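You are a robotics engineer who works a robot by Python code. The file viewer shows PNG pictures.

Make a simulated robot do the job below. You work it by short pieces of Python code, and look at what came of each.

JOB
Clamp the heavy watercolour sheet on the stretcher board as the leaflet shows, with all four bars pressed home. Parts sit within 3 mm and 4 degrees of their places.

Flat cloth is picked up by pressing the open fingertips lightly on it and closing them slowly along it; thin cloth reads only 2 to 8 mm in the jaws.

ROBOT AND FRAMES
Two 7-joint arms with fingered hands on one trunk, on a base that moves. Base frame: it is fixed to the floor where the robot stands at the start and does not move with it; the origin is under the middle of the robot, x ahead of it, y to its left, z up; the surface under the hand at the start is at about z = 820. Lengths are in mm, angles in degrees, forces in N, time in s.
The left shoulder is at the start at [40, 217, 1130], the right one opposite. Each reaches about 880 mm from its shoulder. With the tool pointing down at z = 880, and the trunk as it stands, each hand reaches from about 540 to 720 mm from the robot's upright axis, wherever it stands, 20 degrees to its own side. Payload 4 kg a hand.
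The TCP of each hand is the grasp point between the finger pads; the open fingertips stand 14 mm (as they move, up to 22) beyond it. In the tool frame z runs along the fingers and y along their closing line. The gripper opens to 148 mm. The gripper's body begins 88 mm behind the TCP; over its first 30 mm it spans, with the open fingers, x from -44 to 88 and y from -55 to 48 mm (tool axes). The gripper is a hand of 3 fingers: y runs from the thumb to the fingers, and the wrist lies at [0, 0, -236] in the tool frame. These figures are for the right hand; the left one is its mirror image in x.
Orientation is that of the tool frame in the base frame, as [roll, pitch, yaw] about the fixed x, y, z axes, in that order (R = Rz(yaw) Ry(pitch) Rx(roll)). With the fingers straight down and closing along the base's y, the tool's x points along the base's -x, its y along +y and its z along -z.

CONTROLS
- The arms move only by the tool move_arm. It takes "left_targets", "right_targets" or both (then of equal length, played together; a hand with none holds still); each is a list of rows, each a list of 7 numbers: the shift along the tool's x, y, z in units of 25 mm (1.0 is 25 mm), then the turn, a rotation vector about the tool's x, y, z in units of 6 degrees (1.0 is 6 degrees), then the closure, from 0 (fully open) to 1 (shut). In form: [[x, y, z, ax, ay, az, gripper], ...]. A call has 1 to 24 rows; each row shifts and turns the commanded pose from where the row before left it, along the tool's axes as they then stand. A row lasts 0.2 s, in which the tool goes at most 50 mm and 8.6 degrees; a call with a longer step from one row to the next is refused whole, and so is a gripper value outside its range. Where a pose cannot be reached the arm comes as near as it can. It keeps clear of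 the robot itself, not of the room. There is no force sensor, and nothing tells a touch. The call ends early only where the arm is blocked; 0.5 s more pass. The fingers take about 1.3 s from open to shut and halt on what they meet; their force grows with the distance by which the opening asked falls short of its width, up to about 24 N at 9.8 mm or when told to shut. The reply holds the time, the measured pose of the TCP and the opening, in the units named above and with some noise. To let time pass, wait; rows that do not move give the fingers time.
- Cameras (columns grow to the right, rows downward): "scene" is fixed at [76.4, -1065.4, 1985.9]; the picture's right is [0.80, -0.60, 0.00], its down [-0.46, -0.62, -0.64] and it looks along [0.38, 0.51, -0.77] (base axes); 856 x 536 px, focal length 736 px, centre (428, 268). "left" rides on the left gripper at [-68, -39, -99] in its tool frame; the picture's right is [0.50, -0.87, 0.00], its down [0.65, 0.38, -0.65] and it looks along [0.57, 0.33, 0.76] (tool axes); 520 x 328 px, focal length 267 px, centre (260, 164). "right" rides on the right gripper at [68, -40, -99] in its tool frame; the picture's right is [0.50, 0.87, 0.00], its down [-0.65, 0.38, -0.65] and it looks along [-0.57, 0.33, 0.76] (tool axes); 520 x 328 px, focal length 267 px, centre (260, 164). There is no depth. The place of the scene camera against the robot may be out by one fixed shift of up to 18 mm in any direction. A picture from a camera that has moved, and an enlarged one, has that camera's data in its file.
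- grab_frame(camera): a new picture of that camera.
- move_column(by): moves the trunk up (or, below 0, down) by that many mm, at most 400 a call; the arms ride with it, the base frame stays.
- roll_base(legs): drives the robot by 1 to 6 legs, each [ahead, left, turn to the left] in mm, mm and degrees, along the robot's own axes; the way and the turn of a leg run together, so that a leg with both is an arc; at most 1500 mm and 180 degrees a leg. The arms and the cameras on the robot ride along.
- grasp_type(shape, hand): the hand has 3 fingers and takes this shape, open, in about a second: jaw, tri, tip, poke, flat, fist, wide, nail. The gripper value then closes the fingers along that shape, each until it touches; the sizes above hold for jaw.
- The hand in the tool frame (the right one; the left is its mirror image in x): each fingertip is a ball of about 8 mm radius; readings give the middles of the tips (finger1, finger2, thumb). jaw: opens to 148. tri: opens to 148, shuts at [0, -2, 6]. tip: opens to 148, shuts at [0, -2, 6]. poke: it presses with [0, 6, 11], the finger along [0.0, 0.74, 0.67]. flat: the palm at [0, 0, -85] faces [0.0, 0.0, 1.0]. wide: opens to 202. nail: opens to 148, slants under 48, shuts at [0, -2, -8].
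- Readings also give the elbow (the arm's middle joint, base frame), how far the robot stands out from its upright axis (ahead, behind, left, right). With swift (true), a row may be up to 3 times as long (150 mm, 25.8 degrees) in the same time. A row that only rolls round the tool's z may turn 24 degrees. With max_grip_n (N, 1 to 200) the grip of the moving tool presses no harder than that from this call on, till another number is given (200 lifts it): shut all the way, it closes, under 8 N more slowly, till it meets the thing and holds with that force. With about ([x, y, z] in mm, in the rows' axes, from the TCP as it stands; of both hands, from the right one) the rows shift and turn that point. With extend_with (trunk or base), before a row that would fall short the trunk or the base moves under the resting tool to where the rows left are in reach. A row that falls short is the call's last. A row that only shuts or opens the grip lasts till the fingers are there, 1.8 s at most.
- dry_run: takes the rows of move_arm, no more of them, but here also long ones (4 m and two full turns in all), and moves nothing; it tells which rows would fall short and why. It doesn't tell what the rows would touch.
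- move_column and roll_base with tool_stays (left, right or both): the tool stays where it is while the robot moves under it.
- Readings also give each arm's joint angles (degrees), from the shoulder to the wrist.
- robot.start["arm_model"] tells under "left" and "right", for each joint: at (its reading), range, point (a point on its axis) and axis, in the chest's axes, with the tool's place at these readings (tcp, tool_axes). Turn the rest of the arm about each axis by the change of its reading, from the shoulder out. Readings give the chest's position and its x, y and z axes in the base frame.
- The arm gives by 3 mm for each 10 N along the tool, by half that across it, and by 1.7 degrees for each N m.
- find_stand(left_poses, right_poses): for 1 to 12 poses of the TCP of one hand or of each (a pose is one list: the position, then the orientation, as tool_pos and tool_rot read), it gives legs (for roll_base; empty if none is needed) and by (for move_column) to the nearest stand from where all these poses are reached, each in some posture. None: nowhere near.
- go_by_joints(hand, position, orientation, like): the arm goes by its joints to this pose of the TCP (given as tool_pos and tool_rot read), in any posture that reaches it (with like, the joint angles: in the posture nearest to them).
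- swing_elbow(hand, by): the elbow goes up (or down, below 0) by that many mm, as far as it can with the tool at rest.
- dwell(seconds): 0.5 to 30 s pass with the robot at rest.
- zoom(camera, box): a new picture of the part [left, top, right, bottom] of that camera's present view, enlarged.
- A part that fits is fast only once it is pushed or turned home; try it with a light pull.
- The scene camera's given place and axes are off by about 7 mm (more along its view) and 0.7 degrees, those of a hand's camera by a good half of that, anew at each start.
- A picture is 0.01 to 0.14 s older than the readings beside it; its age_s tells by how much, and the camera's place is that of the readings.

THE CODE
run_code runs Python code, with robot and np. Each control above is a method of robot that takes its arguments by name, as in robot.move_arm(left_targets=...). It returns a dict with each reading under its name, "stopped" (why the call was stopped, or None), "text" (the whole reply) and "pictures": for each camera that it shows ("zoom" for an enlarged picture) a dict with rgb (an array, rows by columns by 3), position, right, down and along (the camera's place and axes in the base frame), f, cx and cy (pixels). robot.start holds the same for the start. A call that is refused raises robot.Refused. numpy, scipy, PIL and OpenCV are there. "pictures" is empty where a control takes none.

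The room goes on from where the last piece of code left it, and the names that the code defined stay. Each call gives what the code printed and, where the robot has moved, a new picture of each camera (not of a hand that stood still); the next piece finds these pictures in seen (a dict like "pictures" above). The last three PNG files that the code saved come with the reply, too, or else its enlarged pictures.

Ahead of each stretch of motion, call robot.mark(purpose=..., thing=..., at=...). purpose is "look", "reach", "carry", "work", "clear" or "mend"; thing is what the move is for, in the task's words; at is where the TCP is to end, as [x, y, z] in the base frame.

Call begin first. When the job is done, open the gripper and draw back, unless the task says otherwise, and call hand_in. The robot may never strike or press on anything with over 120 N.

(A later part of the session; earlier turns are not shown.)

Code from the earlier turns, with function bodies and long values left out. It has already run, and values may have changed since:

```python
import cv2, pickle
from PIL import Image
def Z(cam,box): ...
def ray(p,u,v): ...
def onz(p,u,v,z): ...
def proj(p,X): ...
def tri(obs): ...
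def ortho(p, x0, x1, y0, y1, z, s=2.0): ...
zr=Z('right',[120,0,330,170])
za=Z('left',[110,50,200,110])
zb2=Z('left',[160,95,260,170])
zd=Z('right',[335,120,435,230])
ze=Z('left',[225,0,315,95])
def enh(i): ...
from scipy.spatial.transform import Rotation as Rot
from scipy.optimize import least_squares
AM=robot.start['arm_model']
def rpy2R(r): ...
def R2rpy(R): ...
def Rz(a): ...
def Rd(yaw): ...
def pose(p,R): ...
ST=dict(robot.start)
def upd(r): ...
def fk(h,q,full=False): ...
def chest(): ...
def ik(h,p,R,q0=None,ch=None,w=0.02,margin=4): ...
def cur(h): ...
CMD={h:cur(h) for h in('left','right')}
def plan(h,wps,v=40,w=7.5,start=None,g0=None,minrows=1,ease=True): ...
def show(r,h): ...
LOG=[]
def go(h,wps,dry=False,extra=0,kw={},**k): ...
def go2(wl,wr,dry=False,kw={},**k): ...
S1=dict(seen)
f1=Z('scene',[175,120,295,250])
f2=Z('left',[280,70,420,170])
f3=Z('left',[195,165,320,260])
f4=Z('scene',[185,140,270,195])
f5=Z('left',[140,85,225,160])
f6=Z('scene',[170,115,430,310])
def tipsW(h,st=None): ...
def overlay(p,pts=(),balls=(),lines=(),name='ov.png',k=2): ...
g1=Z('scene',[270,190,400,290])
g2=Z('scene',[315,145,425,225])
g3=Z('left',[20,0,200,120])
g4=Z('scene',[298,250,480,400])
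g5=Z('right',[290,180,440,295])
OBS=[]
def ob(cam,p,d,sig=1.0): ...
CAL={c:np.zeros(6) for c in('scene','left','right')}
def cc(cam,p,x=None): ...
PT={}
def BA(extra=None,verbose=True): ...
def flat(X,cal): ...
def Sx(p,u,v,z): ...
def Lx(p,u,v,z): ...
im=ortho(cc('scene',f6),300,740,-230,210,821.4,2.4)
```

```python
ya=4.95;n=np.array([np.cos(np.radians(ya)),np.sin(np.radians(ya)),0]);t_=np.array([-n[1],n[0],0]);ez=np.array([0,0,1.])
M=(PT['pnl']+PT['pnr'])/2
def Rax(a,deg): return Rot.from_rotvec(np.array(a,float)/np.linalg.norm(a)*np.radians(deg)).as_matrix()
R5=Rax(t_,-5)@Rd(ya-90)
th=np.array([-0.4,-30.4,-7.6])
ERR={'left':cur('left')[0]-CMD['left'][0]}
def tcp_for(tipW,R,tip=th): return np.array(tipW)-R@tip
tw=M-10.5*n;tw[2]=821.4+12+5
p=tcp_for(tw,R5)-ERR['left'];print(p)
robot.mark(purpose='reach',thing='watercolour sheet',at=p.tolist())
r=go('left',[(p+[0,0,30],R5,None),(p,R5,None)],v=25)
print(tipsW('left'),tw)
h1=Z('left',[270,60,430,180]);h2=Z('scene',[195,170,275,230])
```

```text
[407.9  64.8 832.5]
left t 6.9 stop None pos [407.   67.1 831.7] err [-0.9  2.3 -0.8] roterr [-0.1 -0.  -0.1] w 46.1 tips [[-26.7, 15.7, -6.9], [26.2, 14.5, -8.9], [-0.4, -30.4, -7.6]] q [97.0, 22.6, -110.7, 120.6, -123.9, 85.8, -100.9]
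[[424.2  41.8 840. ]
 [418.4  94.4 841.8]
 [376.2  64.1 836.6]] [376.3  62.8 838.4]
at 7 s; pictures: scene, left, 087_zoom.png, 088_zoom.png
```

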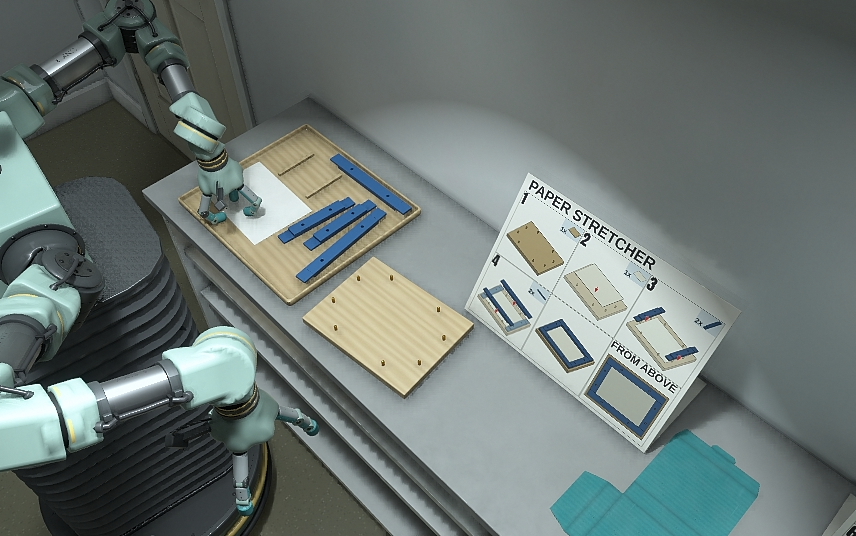

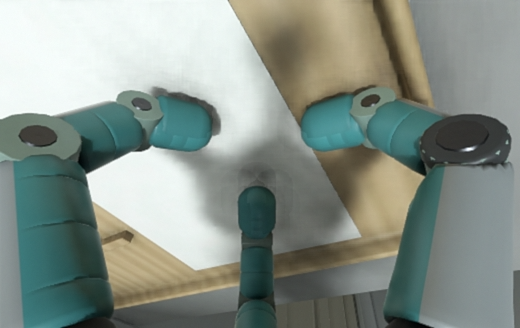

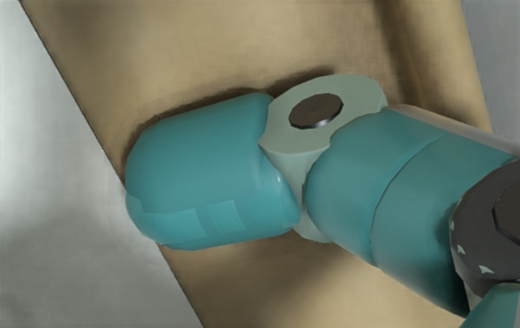

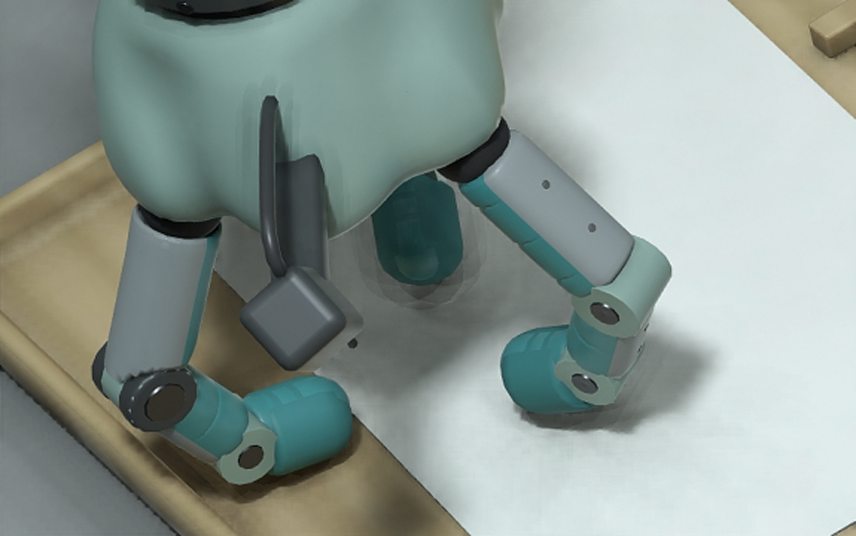

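```python
S2=dict(seen)
h3=Z('left',[320,205,400,265]);h4=Z('left',[160,240,240,300])
def corner(p,u,v,win=14):
    g=cv2.cvtColor(p['rgb'],cv2.COLOR_RGB2BGR)[...,0].astype(np.float32)
    g=cv2.GaussianBlur(g,(0,0),1.0)
    c_=cv2.cornerSubPix(g,np.array([[[u-.5,v-.5]]],np.float32),(win,win),(2,2),(3,50,0.01))[0,0]
    return tuple(float(x)+.5 for x in c_)
for p_,k in((h3,'pnl'),(h4,'pfl')):
    uv=proj(cc('left',p_),PT[k]);print(k,uv,corner(p_,*uv,win=20))
robot.mark(purpose='reach',thing='watercolour sheet',at=(CMD['left'][0]-[0,0,4.5]).tolist())
r=go('left',[(CMD['left'][0]-[0,0,4.5],None,None)],v=3,extra=1)
print(tipsW('left'))
h1=Z('left',[270,60,430,180])
```

```text
pnl [255.9 162.5] (269.4613037109375, 174.39028930664062)
pfl [236.4 159.1] (236.10157775878906, 166.987548828125)
left t 7.7 stop None pos [406.3  67.6 829.1] err [-1.6  2.8  1.1] roterr [-0.1 -0.  -0. ] w 46.1 tips [[-26.7, 15.7, -6.9], [26.2, 14.5, -8.9], [-0.4, -30.4, -7.6]] q [96.6, 22.5, -110.9, 120.4, -124.2, 85.6, -100.8]
[[423.6  42.3 837.4]
 [417.7  94.9 839.2]
 [375.5  64.6 834. ]]
at 8 s; pictures: scene, left, 090_zoom.png, 091_zoom.png, 093_zoom.png
```

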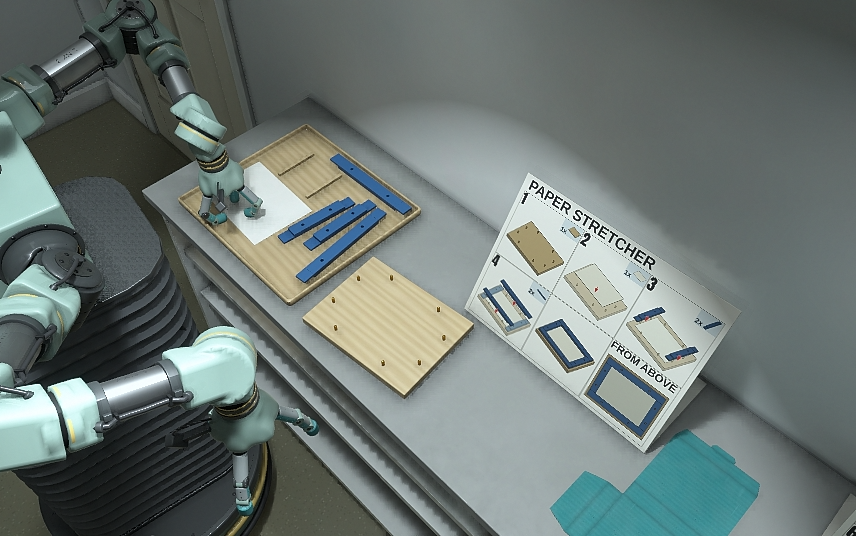

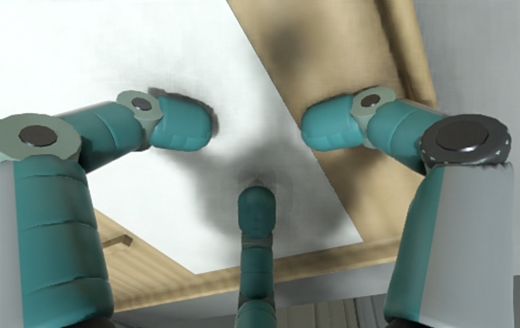

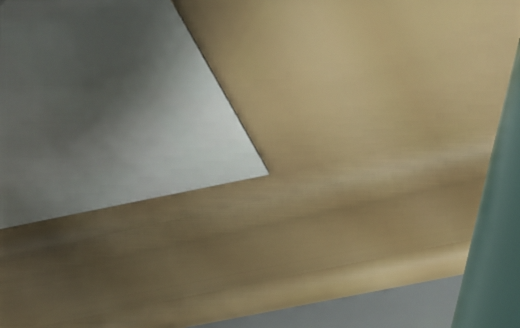

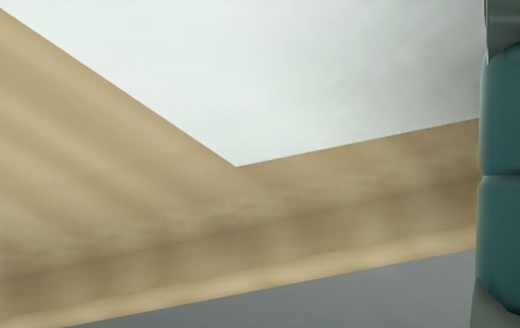

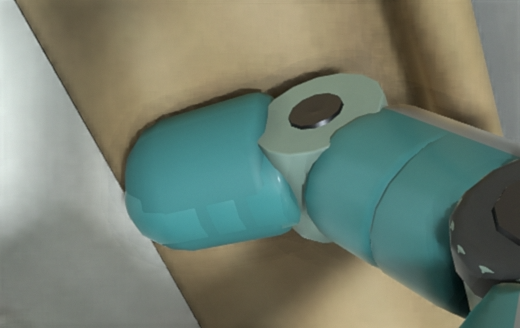

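```python
ob('left',h3,dict(pnl=(269.5,174.5)));ob('left',h4,dict(pfl=(236,167)))
ob('scene',h2,dict(kt2=(251,456),k12=(585,383),pt2=(166,400),p12=(604,313)),2)
def reframe(z,old,new):
    q=dict(z)
    for k in('position','right','down','along'): q[k]=new[k]
    return q
ob('left',reframe(f2,0,S2['left']),dict(kt2=(327,100)),3);ob('left',reframe(f5,0,S2['left']),dict(k12=(82,82)),3);ob('left',S2['left'],dict(pt2=(464,134),p12=(36,137)),1.5)
BA(flat,verbose=False);print(CAL,[PT[k] for k in('pnl','pnr','pfr','pfl','s1n','NL','bnl','kt2','k12')])
for i in range(3):
    g=robot.grab_frame(camera='left');print(g.get('left_tool_pos'),g['pictures']['left']['position'])
r=upd(robot.dwell(seconds=0.5));show(r,'left');print(r['chest position'],r['chest axes'])
```

```text
{'scene': array([ 8.7,  1.4,  3.5, -0.2, -0.3, -0.4]), 'left': array([ 2.4, -0.1,  2.1, -0.4, -0.3, -0.3]), 'right': array([ 0.4,  4.1,  0.9, -0.2, -0.6, -0.3])} [array([376.8, 169.1, 824.1]), array([394.6, -39.7, 824.1]), array([542. , -27. , 824.1]), array([524. , 181.9, 824.1]), array([500.9, -59.8, 835.7]), array([ 412.9, -334.4,  854. ]), array([ 375.9, -273.5,  840.4]), array([355.1,  55.5, 839.6]), array([427.5,  21.3, 848.8])]
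None [366.3  -4.9 924.3]
None [366.3  -4.9 924.3]
None [366.3  -4.9 924.3]
left t 8.2 stop None pos [406.4  67.5 828.8] err [-1.5  2.7  0.8] roterr [-0.1 -0.  -0.1] w 46.1 tips [[-26.7, 15.7, -6.9], [26.2, 14.5, -8.9], [-0.4, -30.4, -7.6]] q [96.5, 22.5, -111.0, 120.3, -124.3, 85.6, -100.8]
[3.6, -1.8, 1127.5] [[1.0, 0.0, -0.0026], [0.0, 1.0, 0.0016], [0.0026, -0.0016, 1.0]]
at 8 s; pictures: scene
```

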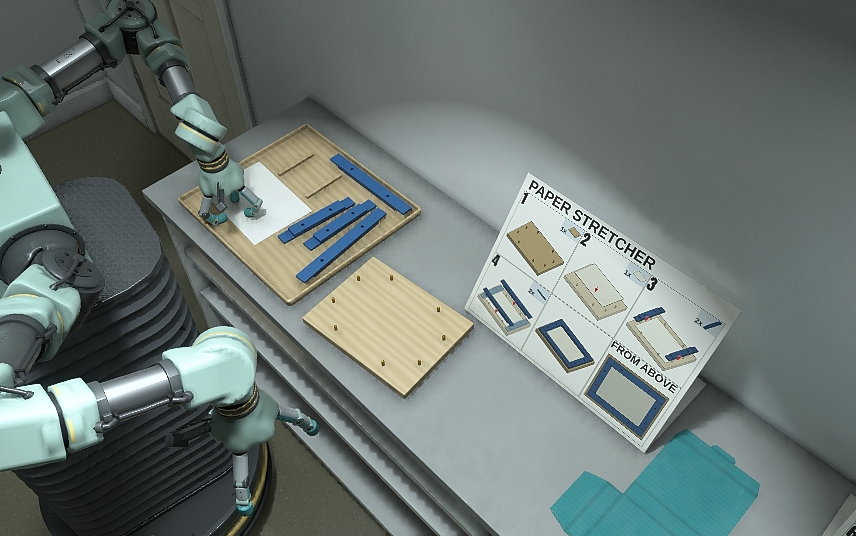

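```python
hb=Z('left',[270,60,430,180])
robot.mark(purpose='reach',thing='watercolour sheet',at=(CMD['left'][0]-[0,0,2]).tolist())
r=go('left',[(CMD['left'][0]-[0,0,2],None,None)],v=3,extra=1)
print(tipsW('left'),r['chest position'],r['chest axes'])
h1=Z('left',[270,60,430,180])
```

```text
left t 8.7 stop None pos [406.7  66.5 828.3] err [-1.2  1.7  2.3] roterr [-0.1 -0.  -0.1] w 46.1 tips [[-26.7, 15.7, -6.9], [26.2, 14.5, -8.9], [-0.4, -30.4, -7.6]] q [96.4, 22.4, -111.0, 120.2, -124.4, 85.5, -100.7]
[[423.9  41.2 836.6]
 [418.1  93.8 838.4]
 [375.9  63.5 833.2]] [3.5, -1.8, 1127.5] [[1.0, 0.0, -0.0026], [0.0, 1.0, 0.0016], [0.0026, -0.0016, 1.0]]
at 9 s; pictures: scene, 100_zoom.png, 102_zoom.png
```

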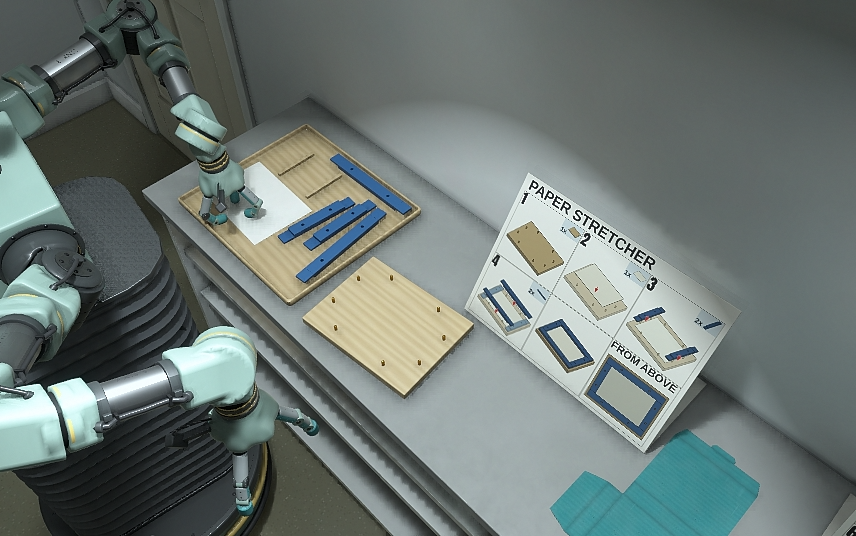

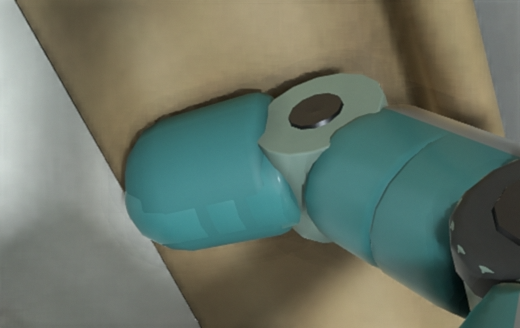

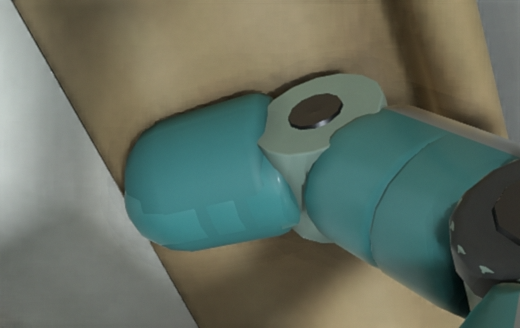

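```python
p=CMD['left'][0]+10*n+[0,0,0.7]
robot.mark(purpose='work',thing='watercolour sheet',at=p.tolist())
r=go('left',[(p,None,None)],v=2.5,extra=1)
print(tipsW('left'))
h1=Z('left',[270,60,430,180]);h2=Z('scene',[190,150,320,250])
def sheetov(z,cam,P4,name,k=1):
    return overlay(cc(cam,z),lines=[list(P4)+[P4[0]]],name=name,k=k)
P4=[PT[k] for k in('pnl','pnr','pfr','pfl')]
sheetov(h2,'scene',P4,'a.png');sheetov(h1,'left',P4,'b.png',2)
```

```text
left t 10.5 stop None pos [417.2  66.5 828.1] err [-0.6  0.9  1.4] roterr [-0.1 -0.  -0.1] w 42.3 tips [[-26.7, 15.7, -6.9], [26.2, 14.5, -8.9], [-0.4, -30.4, -7.6]] q [96.5, 22.6, -111.1, 118.3, -123.4, 85.0, -102.8]
[[434.4  41.2 836.4]
 [428.6  93.8 838.2]
 [386.4  63.5 833. ]]
at 11 s; pictures: scene, left, a.png, b.png
```

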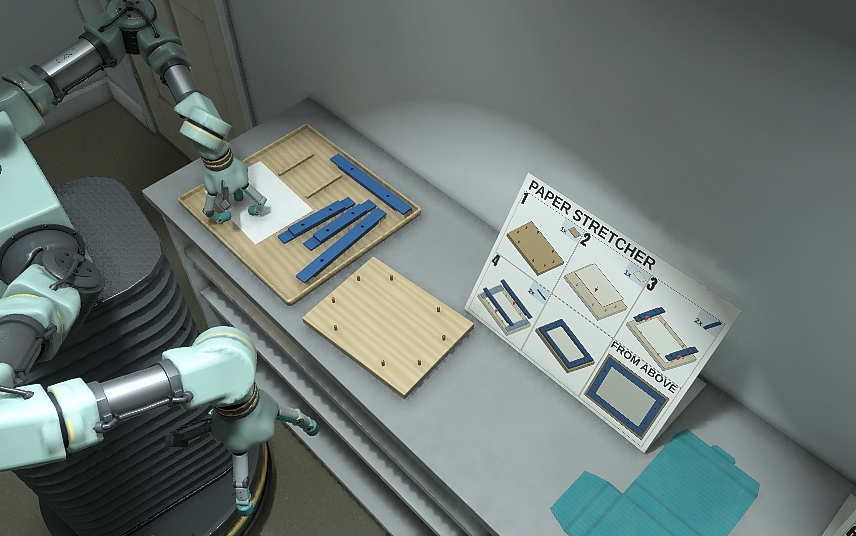

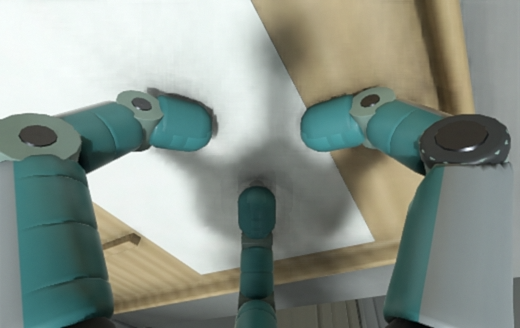

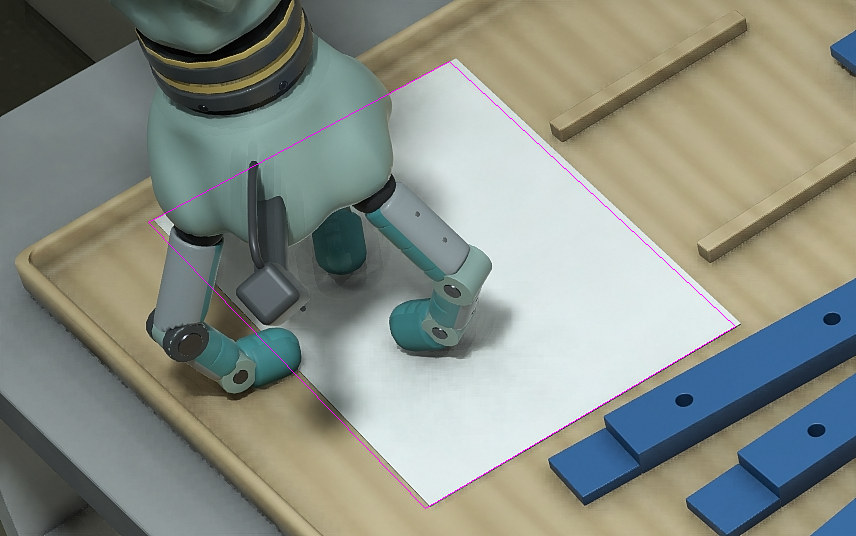

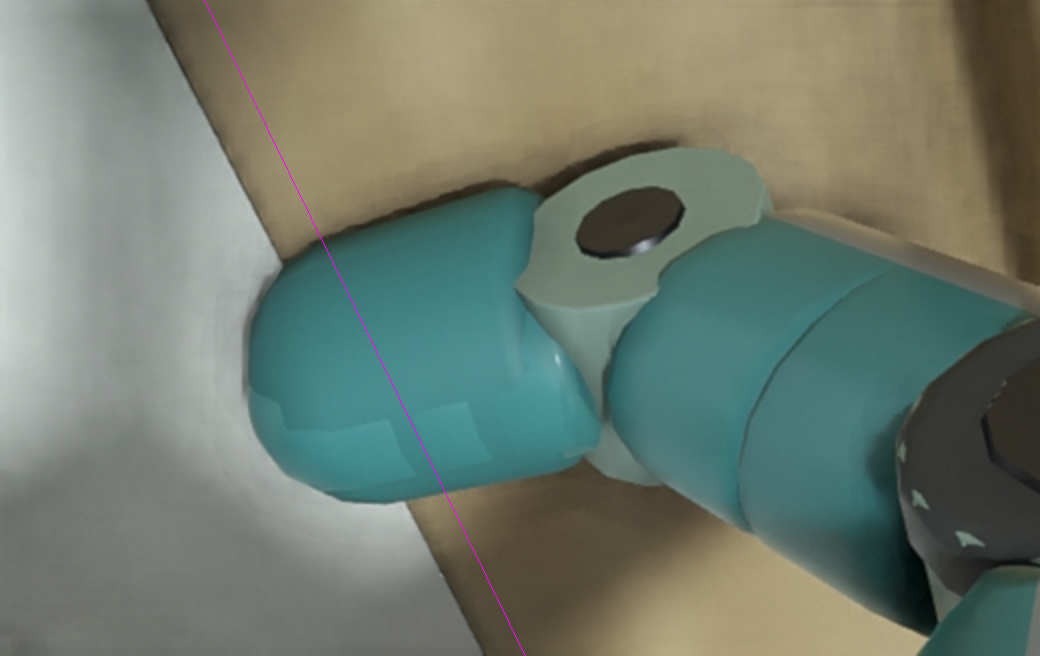

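```python
rng=np.random.default_rng(0)
def iks(h,p,R,N=25,ch=None):
    rg=np.array(AM[h]['range'],float);out=[]
    for i in range(N):
        q0=rg[:,0]+rng.random(7)*(rg[:,1]-rg[:,0])*.8+.1*(rg[:,1]-rg[:,0])
        q,e=ik(h,p,R,q0,ch=ch,w=0.002,margin=8)
        if e<0.5:
            c_,C_=ch if ch else chest();out.append((q,c_+C_@fk(h,q,True)[2][3]))
    return out
for yaw in (2.4,122.4):
    print('yaw',yaw)
    for q,el in sorted(iks('right',[520,-62,832],Rd(yaw),16),key=lambda a:a[0][2]): print(q.round(),el.round())
for yaw in (2.4,122.4):
    r=go('right',[([400,-330,1000],Rd((yaw-40)/2),0.3),([520,-62,920],Rd(yaw),0.6),([520,-62,832],None,None)],dry=True,v=48,w=8.4,ease=False)
```

```text
yaw 2.4
[  83.   19.  -90.   88. -130.  105.  123.] [ 391. -309. 1085.]
[  74.   18.  -76.   88. -147.  121.  113.] [ 383. -304. 1038.]
[  72.   18.  -73.   88.  116. -124.   17.] [ 381. -302. 1029.]
[  72.   18.  -72.   88.  116. -126.   18.] [ 381. -300. 1025.]
yaw 122.4
[ 105.   12. -126.   88.  -91.   69.   14.] [ 394. -271. 1204.]
[  92.   18. -104.   88. -115.   91.   10.] [ 395. -304. 1132.]
[  76.   19.  -79.   88.  116. -118. -106.] [ 385. -306. 1048.]
[  73.   18.  -74.   88. -150.  124.   -9.] [ 382. -302. 1031.]
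19 right hand would fall short: row 13, 14, 15, 16, 17, 18, 19 (row 13: joint 1, 2 at its end (1 is at the shoulder); short by 11.0 mm and 1.0 degrees; another posture of the arm reaches the last pose; with extend_with the robot looks for a place from which the rows are in reach)
right fingertips at the last pose, as now bent (base frame): [[446.0, -22.0, 829.0], [588.0, -17.0, 829.0], [522.0, -143.0, 829.0]]
25 right hand would fall short: row 18, 19, 20, 21, 22, 23, 24 (row 18: joint 1, 2 at its end (1 is at the shoulder); short by 17.0 mm and 4.0 degrees; another posture of the arm reaches the last pose; with extend_with the robot looks for a place from which the rows are in reach)
right fingertips at the last pose, as now bent (base frame): [[523.0, -143.0, 878.0], [447.0, -23.0, 878.0], [589.0, -17.0, 878.0]]
at 11 s; pictures: scene
```

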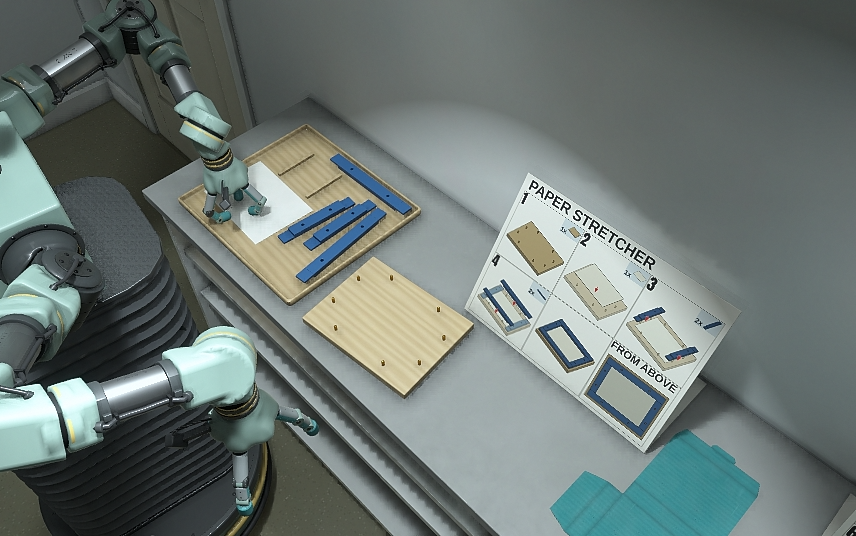

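```python
FL=823.4
ya=7.7;n=np.array([np.cos(np.radians(ya)),np.sin(np.radians(ya)),0]);t_=np.array([-n[1],n[0],0])
RW=Rax(n,-14)@Rax(t_,-25)@Rd(ya-90)
thW=np.array([0,-49,-3.])
pW=tcp_for([378,66,FL+18],RW,thW);print(pW)
r=go('left',[(CMD['left'][0]+[-3,0,6],None,0.68),(pW,RW,0.45)],dry=True,v=20,w=6)
pH=np.array([520,-66,915.]);RH=Rd(122.4)
qg,e=ik('right',pH,RH,[100,15,-108,88,-108,85,12]);print(qg,e)
q0=np.array(ST['right_joint angles']);c,C=chest()
for s in np.linspace(0,1,9):
    P,RR,pts=fk('right',q0+(qg-q0)*s,True);print(round(s,2),c+C@P,'z',(C@RR)[:,2].round(2),'wrist',c+C@pts[5],'elbow',c+C@pts[3])
```

```text
[422.7  76.4 858.9]
7 every row is in reach
left fingertips at the last pose, as now bent (base frame): [[434.0, 58.0, 879.0], [427.0, 108.0, 867.0], [391.0, 73.0, 855.0]]
[ 104.2   18.4 -108.4   89.1 -103.1   91.7    7.2] 0.0017155991355566175
0.0 [ 164.6 -537.1  984.7] z [ 0.  0. -1.] wrist [ 164.3 -537.2 1220.4] elbow [-102.2 -508.3 1298.9]
0.12 [ 218.4 -509.9  930.3] z [ 0.   0.2 -1. ] wrist [ 208.5 -551.5 1162.1] elbow [ -63.1 -554.  1227.4]
0.25 [ 279.3 -464.9  889.2] z [ 0.   0.3 -0.9] wrist [ 270.  -539.  1112.7] elbow [  -1.5 -578.6 1165.4]
0.38 [ 340.6 -405.2  864.1] z [ 0.   0.4 -0.9] wrist [ 340.3 -500.  1079.9] elbow [  76.1 -580.9 1120.7]
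0.5 [ 396.2 -335.9  854.6] z [-0.1  0.4 -0.9] wrist [ 409.3 -437.3 1067. ] elbow [ 160.7 -560.8 1098.3]
0.62 [ 441.9 -262.8  858.2] z [-0.1  0.4 -0.9] wrist [ 467.3 -356.1 1073.2] elbow [ 242.5 -519.9 1099.5]
0.75 [ 476.6 -191.1  871.3] z [-0.1  0.3 -0.9] wrist [ 506.9 -262.7 1093.8] elbow [ 312. -461. 1122.]
0.88 [ 501.7 -124.9  890.8] z [-0.1  0.2 -1. ] wrist [ 524.5 -164.  1122.1] elbow [ 361.6 -387.7 1160.4]
1.0 [520. -66. 915.] z [ 0.  0. -1.] wrist [ 520.1  -66.  1150.7] elbow [ 386.1 -304.6 1207. ]
at 11 s; pictures: scene
```

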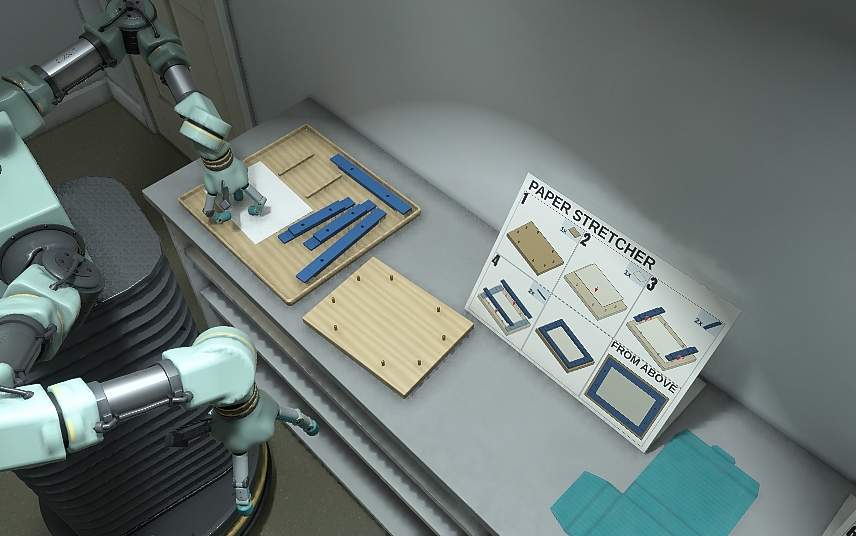

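```python
robot.mark(purpose='mend',thing='watercolour sheet',at=pW.tolist())
r=go('left',[(CMD['left'][0]+[-2,0,6],None,0.68),(pW,RW,0.45)],v=20,w=6)
print(tipsW('left'))
pH=np.array([510,-85,1010.])
qg,e=ik('right',pH,RH,[108,15,-105,88,-105,88,8]);print(qg,e)
q0=np.array(ST['right_joint angles']);print('lowest',min((c+C@fk('right',q0+(qg-q0)*s)[0])[2] for s in np.linspace(0,1,21)))
robot.mark(purpose='reach',thing='short bar',at=pH.tolist())
r=upd(robot.go_by_joints(hand='right',position=pH.tolist(),orientation=R2rpy(RH).tolist(),like=qg.tolist()))
CMD['right']=(pH,RH);show(r,'right');print(r['text'])
```

```text
left t 12.4 stop None pos [421.5  78.2 860.1] err [-1.2  1.8  1.2] roterr [-0.3  0.2  0.1] w 80.8 tips [[-42.2, 24.2, 5.8], [41.6, 23.1, 6.3], [0.0, -48.0, 6.0]] q [97.0, 30.5, -113.0, 138.3, -156.3, 87.8, -77.7]
[[451.1  42.2 875.3]
 [439.3 122.3 853.7]
 [381.7  66.4 835.3]]
[ 114.5   21.2 -106.9   89.5  -97.8  100.2    0.3] 0.0027502092115537047
lowest 891.5315269099888
right t 17.2 stop None pos [ 509.7  -84.8 1011. ] err [-0.3  0.2  1. ] roterr [ 0.1  0.1 -0.1] w 148.1 tips [[71.0, 41.6, 5.9], [-71.2, 41.3, 5.8], [0.1, -82.0, 5.4]] q [114.1, 21.7, -105.3, 91.0, -99.3, 101.3, 1.5]
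time: 17.2
left_tool_pos: [421.0, 79.6, 859.4]
left_tool_rot: [155.2, 14.4, 97.8]
left_width: 81.3
left_shape: nail
left_fingertips: [[-42.2, 24.2, 5.8], [41.6, 23.1, 6.3], [0.0, -48.0, 6.0]]
left_joint angles: [96.3, 30.5, -112.3, 138.7, -157.0, 89.0, -78.2]
left_elbow: [367.3, 380.9, 1154.8]
right_tool_pos: [509.7, -84.8, 1011.0]
right_tool_rot: [-180.0, 0.1, -57.7]
right_width: 148.1
right_shape: jaw
right_fingertips: [[71.0, 41.6, 5.9], [-71.2, 41.3, 5.8], [0.1, -82.0, 5.4]]
right_joint angles: [114.1, 21.7, -105.3, 91.0, -99.3, 101.3, 1.5]
right_elbow: [362.0, -327.1, 1264.5]
trunk travel left (down, up): [-300.0, 206.0]
robot x, y, heading: [-2.2, -0.4, 0.2]
stands out: [608.0, 276.0, 450.0, 396.0]
chest position: [5.7, -1.1, 1129.8]
chest axes: [[1.0, 0.0, -0.0047], [0.0, 1.0, -0.0002], [0.0047, 0.0002, 1.0]]
at 17 s; pictures: scene, right, left
```

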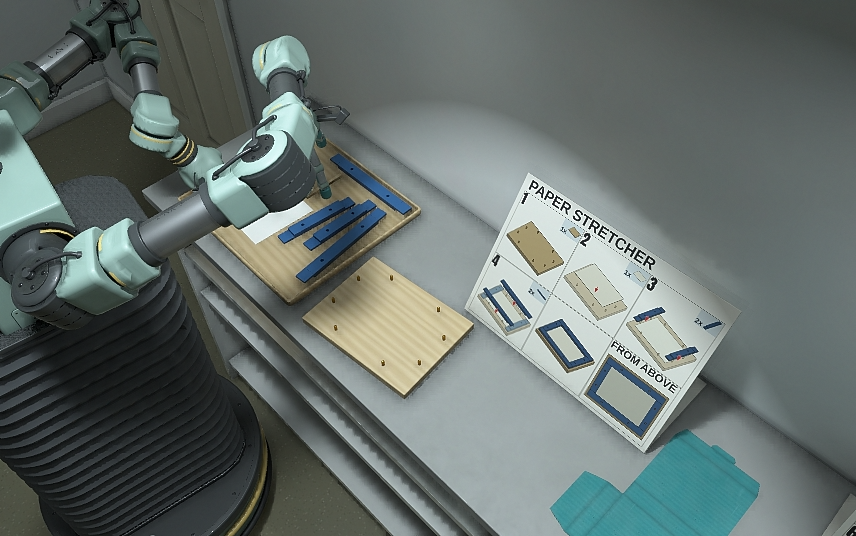

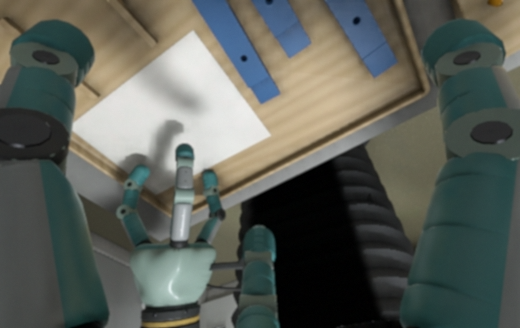

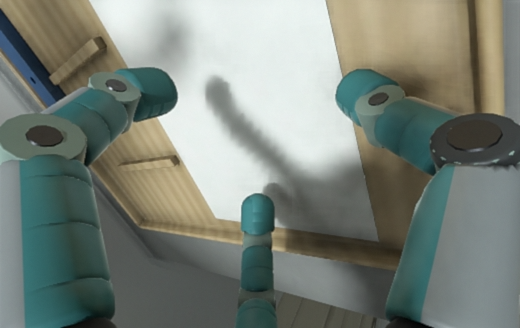

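```python
S3=dict(seen);ST3=dict(ST)
def toolcam(h,p,st):
    q=cc(h,p);P=np.array(st[h+'_tool_pos']);R=rpy2R(st[h+'_tool_rot']);q=dict(q)
    q['position']=R.T@(q['position']-P)
    for k in('right','down','along'): q[k]=R.T@q[k]
    return q
TCL=toolcam('left',S3['left'],ST);print(TCL['position'],TCL['along'].round(3))
def onx(p,u,v,x):
    o,d=ray(p,u,v);return o+d*(x-o[0])/d[0]
for nm,uv in (('nail46 DIP',(371,100)),('PIP',(464,134)),('81 DIP',(378,99)),('PIP',(468,133)),('open DIP',(462,61)),('PIP',(480,131))):
    print(nm,onx(TCL,*uv,-10.5 if 'DIP' in nm else -13))
RW=Rax(n,-14)@Rax(t_,-32)@Rd(ya-90)
c,C=chest()
for dz in(0,80,140):
  for x in (378,410):
    pW=tcp_for([x,66,FL+15],RW,np.array([0,-35.5,1.]))
    q,e=ik('left',pW,RW,ch=(c+[0,0,dz],C),margin=10);print(dz,pW,q,round(e,1),'elbow',c+[0,0,dz]+C@fk('left',q,True)[2][3])
  q,e=ik('right',[520,-62,832],RH,ch=(c+[0,0,dz],C),margin=10);print('   right',q,round(e,1))
k1=Z('right',[150,0,420,170])
```

```text
[-65.8 -40.  -98.4] [0.6 0.3 0.8]
nail46 DIP [-10.5 -50.2 -16.8]
PIP [-13.  -62.1 -48.3]
81 DIP [-10.5 -52.1 -18. ]
PIP [-13.  -62.9 -48.5]
open DIP [-10.5 -76.9 -17.9]
PIP [-13.  -64.8 -49.1]
0 [406.7  74.7 857.5] [ 103.2   19.5 -121.9  134.  -154.    85.4  -67.2] 34.7 elbow [ 388.6  315.3 1194.9]
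0 [438.7  74.7 857.5] [ 114.3   14.6 -135.5  134.  -154.    69.1  -51.2] 15.5 elbow [ 377.4  289.2 1257.7]
   right [  94.5   17.7 -109.    88.4 -110.    86.    11.8] 0.0
80 [406.7  74.7 857.5] [ 104.4    9.9 -137.   129.5 -154.    71.2  -51. ] 42.5 elbow [ 398.9  260.2 1278.5]
80 [438.7  74.7 857.5] [ 103.7   12.7 -137.   125.1 -154.    67.2  -54.5] 35.2 elbow [ 397.2  278.  1273.8]
   right [  85.9   16.1 -110.9   83.6 -114.4   79.9   13.5] 0.0
140 [406.7  74.7 857.5] [  95.2   10.5 -137.   120.8 -154.    69.   -56.2] 55.1 elbow [ 404.7  264.1 1280.4]
140 [438.7  74.7 857.5] [  94.9   12.6 -137.   116.7 -154.    64.7  -58.5] 46.9 elbow [ 402.9  276.9 1278.7]
   right [  79.3   14.1 -112.    77.4 -116.5   75.2   13.1] 0.0
at 17 s; pictures: 116_zoom.png
```

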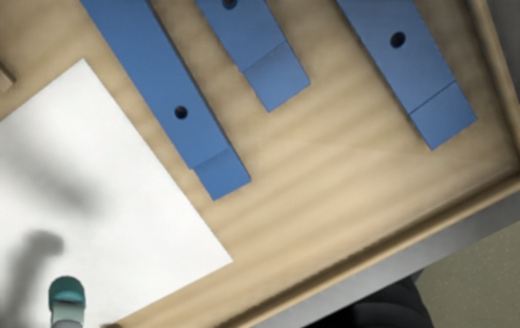

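```python
for rho in(14,5):
  RW=Rax(n,-rho)@Rax(t_,-32)@Rd(ya-90);pW=tcp_for([382,66,FL+15],RW,np.array([0,-35.5,1.]))
  for d in([0,0,0],[0,0,-60],[-60,0,0],[-100,0,0],[-80,0,-60],[0,80,0],[0,-80,0],[-80,60,0]):
    q,e=ik('left',pW,RW,ch=(c+d,C),margin=6);q2,e2=ik('right',[520,-62,832],RH,ch=(c+d,C),margin=6)
    print(rho,d,q.round(),round(e,1),'| R',q2.round(),round(e2,1))
```

```text
14 [0, 0, 0] [ 113.   13. -135.  138. -158.   74.  -48.] 17.9 | R [  95.   18. -109.   88. -110.   86.   12.] 0.0
14 [0, 0, -60] [ 103.   26. -107.  138. -150.   97.  -80.] 24.0 | R [ 101.   18. -108.   90. -106.   91.    9.] 0.0
14 [-60, 0, 0] [ 111.   18. -134.  131. -158.   70.  -55.] 2.7 | R [  93.   12. -110.   70. -105.   87.   -2.] 0.0
14 [-100, 0, 0] [  96.   28. -114.  123. -158.   81.  -82.] 0.0 | R [  92.    7. -110.   54. -103.   89.  -14.] 0.0
14 [-80, 0, -60] [ 102.   30. -109.  129. -151.   87.  -85.] 0.0 | R [  99.   10. -109.   64. -102.   93.  -10.] 0.0
14 [0, 80, 0] [ 111.    0. -130.  134. -158.   81.  -42.] 0.1 | R [  96.   28. -111.   94. -110.   85.    7.] 0.0
14 [0, -80, 0] [  97.   43. -116.  138. -156.   83.  -87.] 34.6 | R [  93.    6. -108.   79. -109.   87.   14.] 0.0
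14 [-80, 60, 0] [  97.   17. -115.  122. -158.   86.  -75.] 0.0 | R [  94.   18. -111.   68. -104.   87.  -10.] 0.0
5 [0, 0, 0] [ 106.   13. -125.  138. -158.   94.  -65.] 3.8 | R [  95.   18. -109.   88. -110.   86.   12.] 0.0
5 [0, 0, -60] [ 107.   19. -110.  138. -149.  103.  -80.] 9.7 | R [ 101.   18. -108.   90. -106.   91.    9.] 0.0
5 [-60, 0, 0] [  99.   21. -117.  128. -158.   94.  -82.] 0.0 | R [  93.   12. -110.   70. -105.   87.   -2.] 0.0
5 [-100, 0, 0] [  99.   22. -116.  120. -154.   88.  -88.] 0.0 | R [  92.    7. -110.   54. -103.   89.  -14.] 0.0
5 [-80, 0, -60] [ 106.   23. -112.  126. -147.   93.  -89.] 0.0 | R [  99.   10. -109.   64. -102.   93.  -10.] 0.0
5 [0, 80, 0] [  99.    4. -114.  129. -158.  105.  -73.] 0.0 | R [  96.   28. -111.   94. -110.   85.    7.] 0.0
5 [0, -80, 0] [  99.   33. -118.  138. -157.   96.  -87.] 26.8 | R [  93.    6. -108.   79. -109.   87.   14.] 0.0
5 [-80, 60, 0] [  98.   12. -114.  118. -153.   94.  -84.] 0.0 | R [  94.   18. -111.   68. -104.   87.  -10.] 0.0
at 17 s; pictures: none, as the robot has not moved
```

```python
ob('right',k1,dict(s1n=(181,112),l1n=(398,40),lapl=(214,200),lapr=(251,181)))
BA(flat,verbose=False);print(CAL,[PT[k] for k in('s1n','s1f','s2n','s2f','lapl','lapr')])
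RW1=Rax(n,-10)@Rax(t_,-25)@Rd(ya-90)
pW1=tcp_for([380,66,FL+22],RW1,np.array([0,-35.5,1.]))
robot.mark(purpose='reach',thing='short bar',at=[520,-62,895])
r=go2([(CMD['left'][0]+[0,0,6],None,0.5),(pW1,RW1,0.63)],[([520,-62,895],RH,0.62)],v=30)
r=upd(robot.roll_base(legs=[[-100,0,0]],tool_stays='both'));print(r['text'])
show(r,'left');show(r,'right');print(tipsW('left'),tipsW('right'))
```

```text
{'scene': array([ 5.1,  3.3,  4.7, -0.1, -0.2, -0.3]), 'left': array([ 3.3,  0.2,  1.9, -0.5, -0.5, -0.1]), 'right': array([ 1.3,  2.5,  0.4, -0.3, -0.6, -0.2])} [array([500. , -59.7, 836.6]), array([569.9, -56.8, 836.6]), array([ 533.1, -105. ,  836.6]), array([602.5, -95.2, 836.6]), array([443.5, -48.8, 828.4]), array([444.9, -74.4, 829.2])]
left t 19.5 stop None pos [409.3  75.8 862.2] err [-1.8  2.8  1.1] roterr [-0.2  0.1 -0.1] w 53.1 tips [[-29.1, 17.5, -4.1], [30.2, 17.4, -3.6], [0.0, -35.5, -3.4]] q [98.4, 26.0, -113.0, 139.5, -155.2, 93.9, -77.5]
right t 19.5 stop None pos [519.2 -61.7 895.3] err [-0.8  0.3  0.3] roterr [ 0.1  0.1 -0.1] w 52.2 tips [[26.2, 14.0, 5.5], [-25.6, 14.0, 4.4], [0.3, -33.9, 5.4]] q [102.6, 18.1, -108.7, 90.4, -104.5, 89.9, 10.0]
time: 22.6
left_tool_pos: [410.9, 75.0, 863.2]
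left_tool_rot: [155.1, 10.2, 97.6]
left_width: 53.1
left_shape: nail
left_fingertips: [[-29.1, 17.5, -4.1], [30.2, 17.4, -3.6], [0.0, -35.5, -3.4]]
left_joint angles: [97.8, 27.9, -110.8, 119.6, -144.0, 80.7, -92.3]
left_elbow: [274.8, 362.9, 1160.8]
right_tool_pos: [521.1, -60.3, 896.8]
right_tool_rot: [-180.0, 0.1, -57.7]
right_width: 55.5
right_shape: jaw
right_fingertips: [[31.4, 17.9, 6.2], [-30.7, 18.0, 5.8], [-0.1, -36.4, 6.5]]
right_joint angles: [99.4, 7.7, -111.0, 56.8, -99.7, 94.3, -15.0]
right_elbow: [303.5, -238.6, 1177.7]
trunk travel left (down, up): [-300.0, 206.0]
robot x, y, heading: [-98.0, -2.6, 0.0]
stands out: [719.0, 276.0, 433.0, 317.0]
chest position: [-91.9, 0.2, 1128.4]
chest axes: [[1.0, 0.0, -0.005], [0.0, 1.0, -0.0004], [0.005, 0.0004, 1.0]]
left t 22.6 stop None pos [410.9  75.  863.2] err [-0.2  2.   2.1] roterr [-0.2  0.1 -0.1] w 53.1 tips [[-29.1, 17.5, -4.1], [30.2, 17.4, -3.6], [0.0, -35.5, -3.4]] q [97.8, 27.9, -110.8, 119.6, -144.0, 80.7, -92.3]
right t 22.6 stop None pos [521.1 -60.3 896.8] err [1.1 1.7 1.8] roterr [ 0.1  0.1 -0.1] w 55.5 tips [[31.4, 17.9, 6.2], [-30.7, 18.0, 5.8], [-0.1, -36.4, 6.5]] q [99.4, 7.7, -111.0, 56.8, -99.7, 94.3, -15.0]
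[[428.5  50.4 879.3]
 [420.9 108.2 868.3]
 [377.8  68.5 851.5]] [[522.7 -96.4 890.5]
 [489.5 -44.  891.1]
 [551.8 -40.8 890.3]]
at 23 s; pictures: scene, right, left
```

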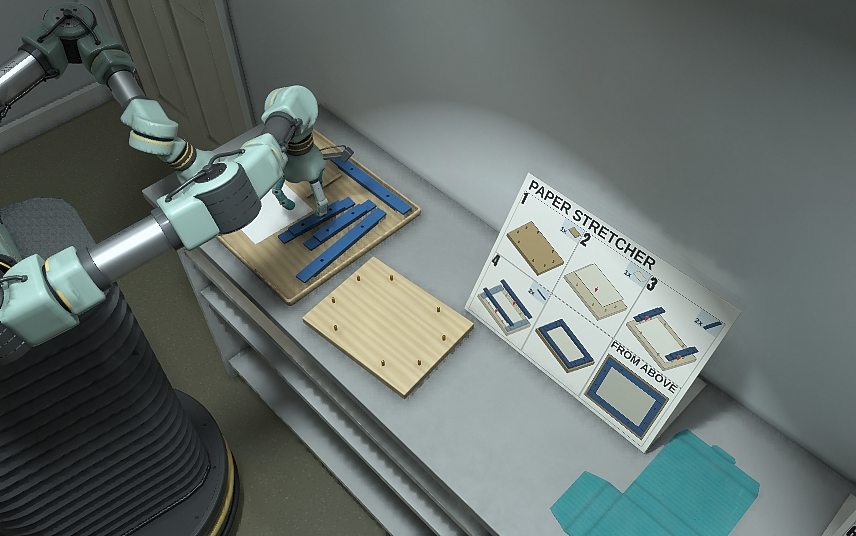

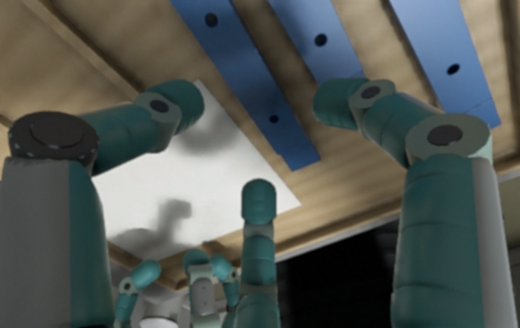

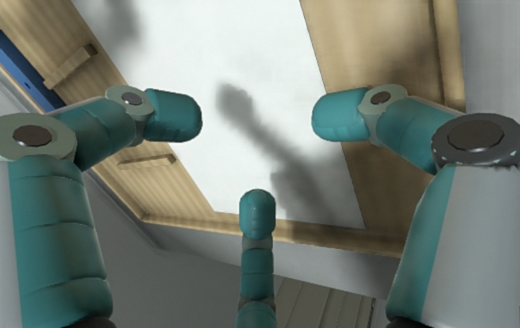

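```python
def zat(cam,X,half=30,ref=None):
    ref=ref or robot.grab_frame(camera=cam)['pictures'][cam]
    u,v=proj(cc(cam,ref),X);H,W=ref['rgb'].shape[:2];hw=max(half,W/12);hh=hw*H/W
    u=np.clip(u,hw,W-hw);v=np.clip(v,hh,H-hh)
    return Z(cam,[int(u-hw),int(v-hh),int(u+hw),int(v+hh)])
def hole(p,uv,rad):
    """centre of the dark ellipse near uv (rad = its radius in px)"""
    g=cv2.GaussianBlur(p['rgb'][...,2].astype(np.float32),(0,0),1.0)
    H,W=g.shape;yy,xx=np.mgrid[:H,:W];uv=np.array(uv,float)
    for it in range(3):
        d=np.hypot(xx+.5-uv[0],yy+.5-uv[1])
        bg=np.median(g[(d>1.5*rad)&(d<2.0*rad)]);lo=np.percentile(g[d<1.5*rad],25)
        m=((g<(bg*0.55+lo*0.45))&(d<2.2*rad)).astype(np.uint8)
        nn,lab,stt,cen=cv2.connectedComponentsWithStats(m);i=1+np.argmax(stt[1:,4])
        cnt=max(cv2.findContours((lab==i).astype(np.uint8),cv2.RETR_EXTERNAL,cv2.CHAIN_APPROX_NONE)[0],key=len)
        hull=cv2.convexHull(cnt);mm=cv2.moments(hull);uv=np.array([mm['m10'],mm['m01']])/mm['m00']+.5
    return uv,np.sqrt(mm['m00']/np.pi)
ref=seen['right'];tiles=[]
for k in('s1n','s1f','s2n','l1n'):
    z=zat('right',PT[k],ref=ref);q=cc('right',z);uv0=proj(q,PT[k]);rad=3.5*z['f']/((PT[k]-q['position'])@q['along'])
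    uv,rr=hole(z,uv0,rad);print(k,uv0,uv,rad,rr,onz(q,*uv,PT[k][2]));ob('right',z,{k:tuple(uv)},1.5)
k2=Z('right',[255,120,345,215])
```

```text
s1n [262.7 168.7] [251.3 173.2] 30.55529304369042 28.288355446473904 [500.1 -58.3 836.6]
s1f [264.7 120.7] [247.1 120.3] 39.08007959780731 41.629775105417615 [570.7 -55.4 836.6]
s2n [262.2 168.3] [247.2 168.7] 37.40915186645847 40.180439802523146 [ 533.7 -103.7  836.6]
l1n [263.5 167.6] [253.  166.8] 35.12489186301716 35.7470983169939 [ 481.4 -167.8  836.6]
at 23 s; pictures: 122_zoom.png, 123_zoom.png, 124_zoom.png
```

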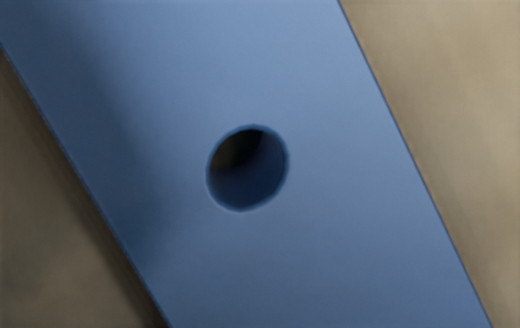

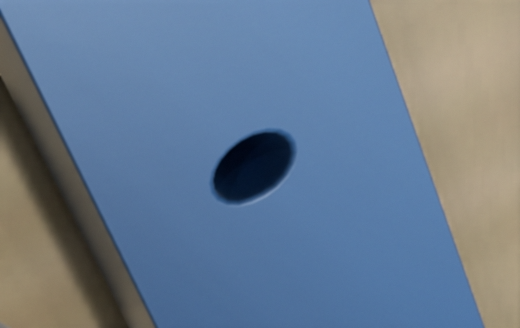

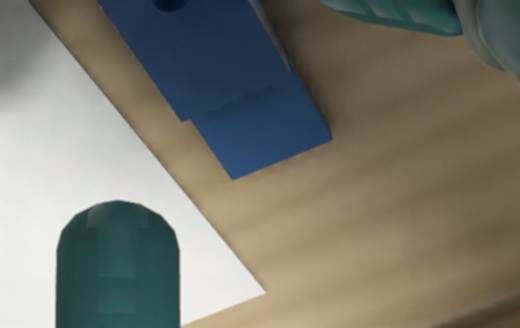

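```python
ob('right',k2,dict(lapl=(233,179),lapr=(332,139)),1.5)
def nomtool(p,st,h):
    P=np.array(st[h+'_tool_pos']);R=rpy2R(st[h+'_tool_rot']);q={k:v for k,v in p.items() if k!='rgb'}
    q['position']=R.T@(np.array(p['position'])-P)
    for k in('right','down','along'): q[k]=R.T@np.array(p[k])
    return q
k2t=nomtool(k2,ST,'right');f3t=nomtool(f3,LOG[0][0],'left')
def extra(X,cal):
    r=flat(X,cal)
    for h,p,uv,nv in(('right',k2t,(118,280),[0.5,0.866,0]),('left',f3t,(258.5,160),[0.5,-0.866,0])):
        o,d=ray(cc(h,p,cal[h]),*uv);r.append((o+d*140)@np.array(nv)/0.4)
    r.append((np.mean([X[k][2] for k in('pnl','pnr','pfr','pfl')])-824.1)/0.7)
    return r
BA(extra)
```

```text
scene [4.16, 2.58, 5.6, -0.16, -0.19, -0.3] [3.67, 3.18, 2.92, 0.12, 0.15, 0.11]
left [3.09, -0.38, 2.34, -0.53, -0.43, -0.08] [0.51, 0.8, 0.81, 0.11, 0.11, 0.12]
right [3.1, 1.12, 1.6, -0.41, -0.76, -0.27] [0.45, 0.8, 0.87, 0.08, 0.08, 0.09]
FL [ 563.2 -297.3  853.7] [0.8 0.9 1.1] [('s', 0.4), ('r', 1.3)]
FR [ 591.1 -414.2  853.8] [1.  0.8 1.1] [('s', 0.6), ('r', 0.2), ('r', 0.6)]
LF [ 510.2 -260.   853.8] [0.8 0.8 1.1] [('s', 0.4), ('r', 1.0)]
LN [ 442.3 -276.3  853.8] [0.7 0.7 1.1] [('s', 0.0), ('r', 0.0)]
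NL [ 411.5 -333.3  853.8] [0.7 0.7 1.1] [('s', 0.1), ('r', 0.3)]
NR [ 438.9 -449.7  853.7] [0.8 0.5 1.1] [('s', 0.3), ('r', 0.7), ('r', 0.2)]
RF [ 560.3 -471.4  853.8] [0.9 0.7 1.1] [('s', 0.1), ('r', 0.1), ('r', 0.2)]
RN [ 492.3 -487.3  853.8] [0.9 0.6 1.1] [('s', 0.2), ('r', 0.3), ('r', 0.2)]
bfl [ 568.2 -225.4  840.3] [0.9 1.  1.2] [('s', 0.5), ('r', 1.6)]
bfr [ 627.5 -476.5  840.3] [1.1 0.8 1.2] [('s', 0.7), ('r', 0.7), ('r', 1.1)]
bnl [ 374.7 -272.6  840.3] [0.7 0.8 1.2] [('s', 0.7), ('r', 1.2)]
bnr [ 434.5 -522.1  840.3] [1.  0.6 1.2] [('s', 0.5), ('r', 0.6)]
k1 [440.7  20.7 946.1] [0.7 0.8 1.2] [('s', 0.0), ('l', 0.0)]
k12 [426.8  21.5 848.8] [0.8 0.8 1.1] [('s', 0.1), ('l', 0.0)]
kt [368.7  55.9 941.6] [0.5 1.4 1.7] [('s', 0.4), ('l', 0.3)]
kt2 [354.8  55.9 839.6] [0.5 1.7 2.1] [('s', 0.1), ('l', 0.1)]
l1f [ 598.2 -139.5  835.7] [0.7 0.7 0.9] [('s', 0.3), ('r', 0.7)]
l1n [ 481.1 -168.5  835.7] [0.4 0.4 0.9] [('s', 0.5), ('r', 0.2), ('r', 1.0), ('r', 0.3)]
l2l [675.8  22.4 835.7] [0.8 0.9 0.9] [('s', 0.1), ('r', 0.5)]
lapl [443.4 -49.3 828.5] [0.4 0.4 1. ] [('s', 0.4), ('r', 0.3), ('l', 0.6), ('r', 0.6), ('r', 0.7)]
lapr [444.8 -74.7 829.2] [0.4 0.4 1. ] [('s', 0.7), ('r', 2.7), ('l', 0.5), ('r', 0.6), ('r', 0.4)]
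p1 [448.2   8.2 976.9] [0.8 0.8 1. ] [('s', 0.1), ('l', 0.1)]
p12 [431.4   8.4 880.7] [0.7 0.8 0.9] [('s', 0.3), ('l', 0.2)]
pfl [523.8 181.6 824.4] [0.6 0.6 0.7] [('l', 0.6), ('l', 0.5), ('l', 0.3)]
pfr [541.1 -26.8 824.3] [0.5 0.6 0.7] [('s', 0.3), ('r', 1.0), ('s', 0.7), ('l', 0.2)]
pnl [376.8 169.3 824.3] [0.5 0.7 0.7] [('s', 0.4), ('l', 0.2), ('l', 0.2)]
pnr [393.8 -39.6 824.3] [0.5 0.6 0.7] [('r', 0.7), ('l', 0.3), ('s', 0.3)]
pt [355.6  53.  974.1] [0.6 1.3 1.3] [('s', 0.2), ('l', 0.2)]
pt2 [339.2  52.2 871.5] [0.5 1.4 1.4] [('s', 0.2), ('l', 0.2)]
s1f [570.1 -56.7 835.7] [0.5 0.5 0.9] [('s', 0.2), ('r', 0.2), ('r', 0.1)]
s1n [499.9 -59.7 835.7] [0.4 0.3 0.9] [('s', 0.1), ('r', 0.4), ('l', 0.3), ('r', 0.5), ('r', 0.2)]
s2f [602.7 -95.  835.7] [0.7 0.7 0.9] [('s', 0.1), ('r', 0.3)]
s2n [ 533.3 -104.8  835.7] [0.4 0.4 0.9] [('s', 0.4), ('r', 0.5), ('r', 0.1)]
sll [550.6  17.4 830.1] [0.8 0.7 1.1] [('s', 0.1), ('l', 0.1)]
slr [551.3  10.6 830.4] [0.8 0.7 1.1] [('s', 0.2), ('l', 0.2)]
at 23 s; pictures: none, as the robot has not moved
```

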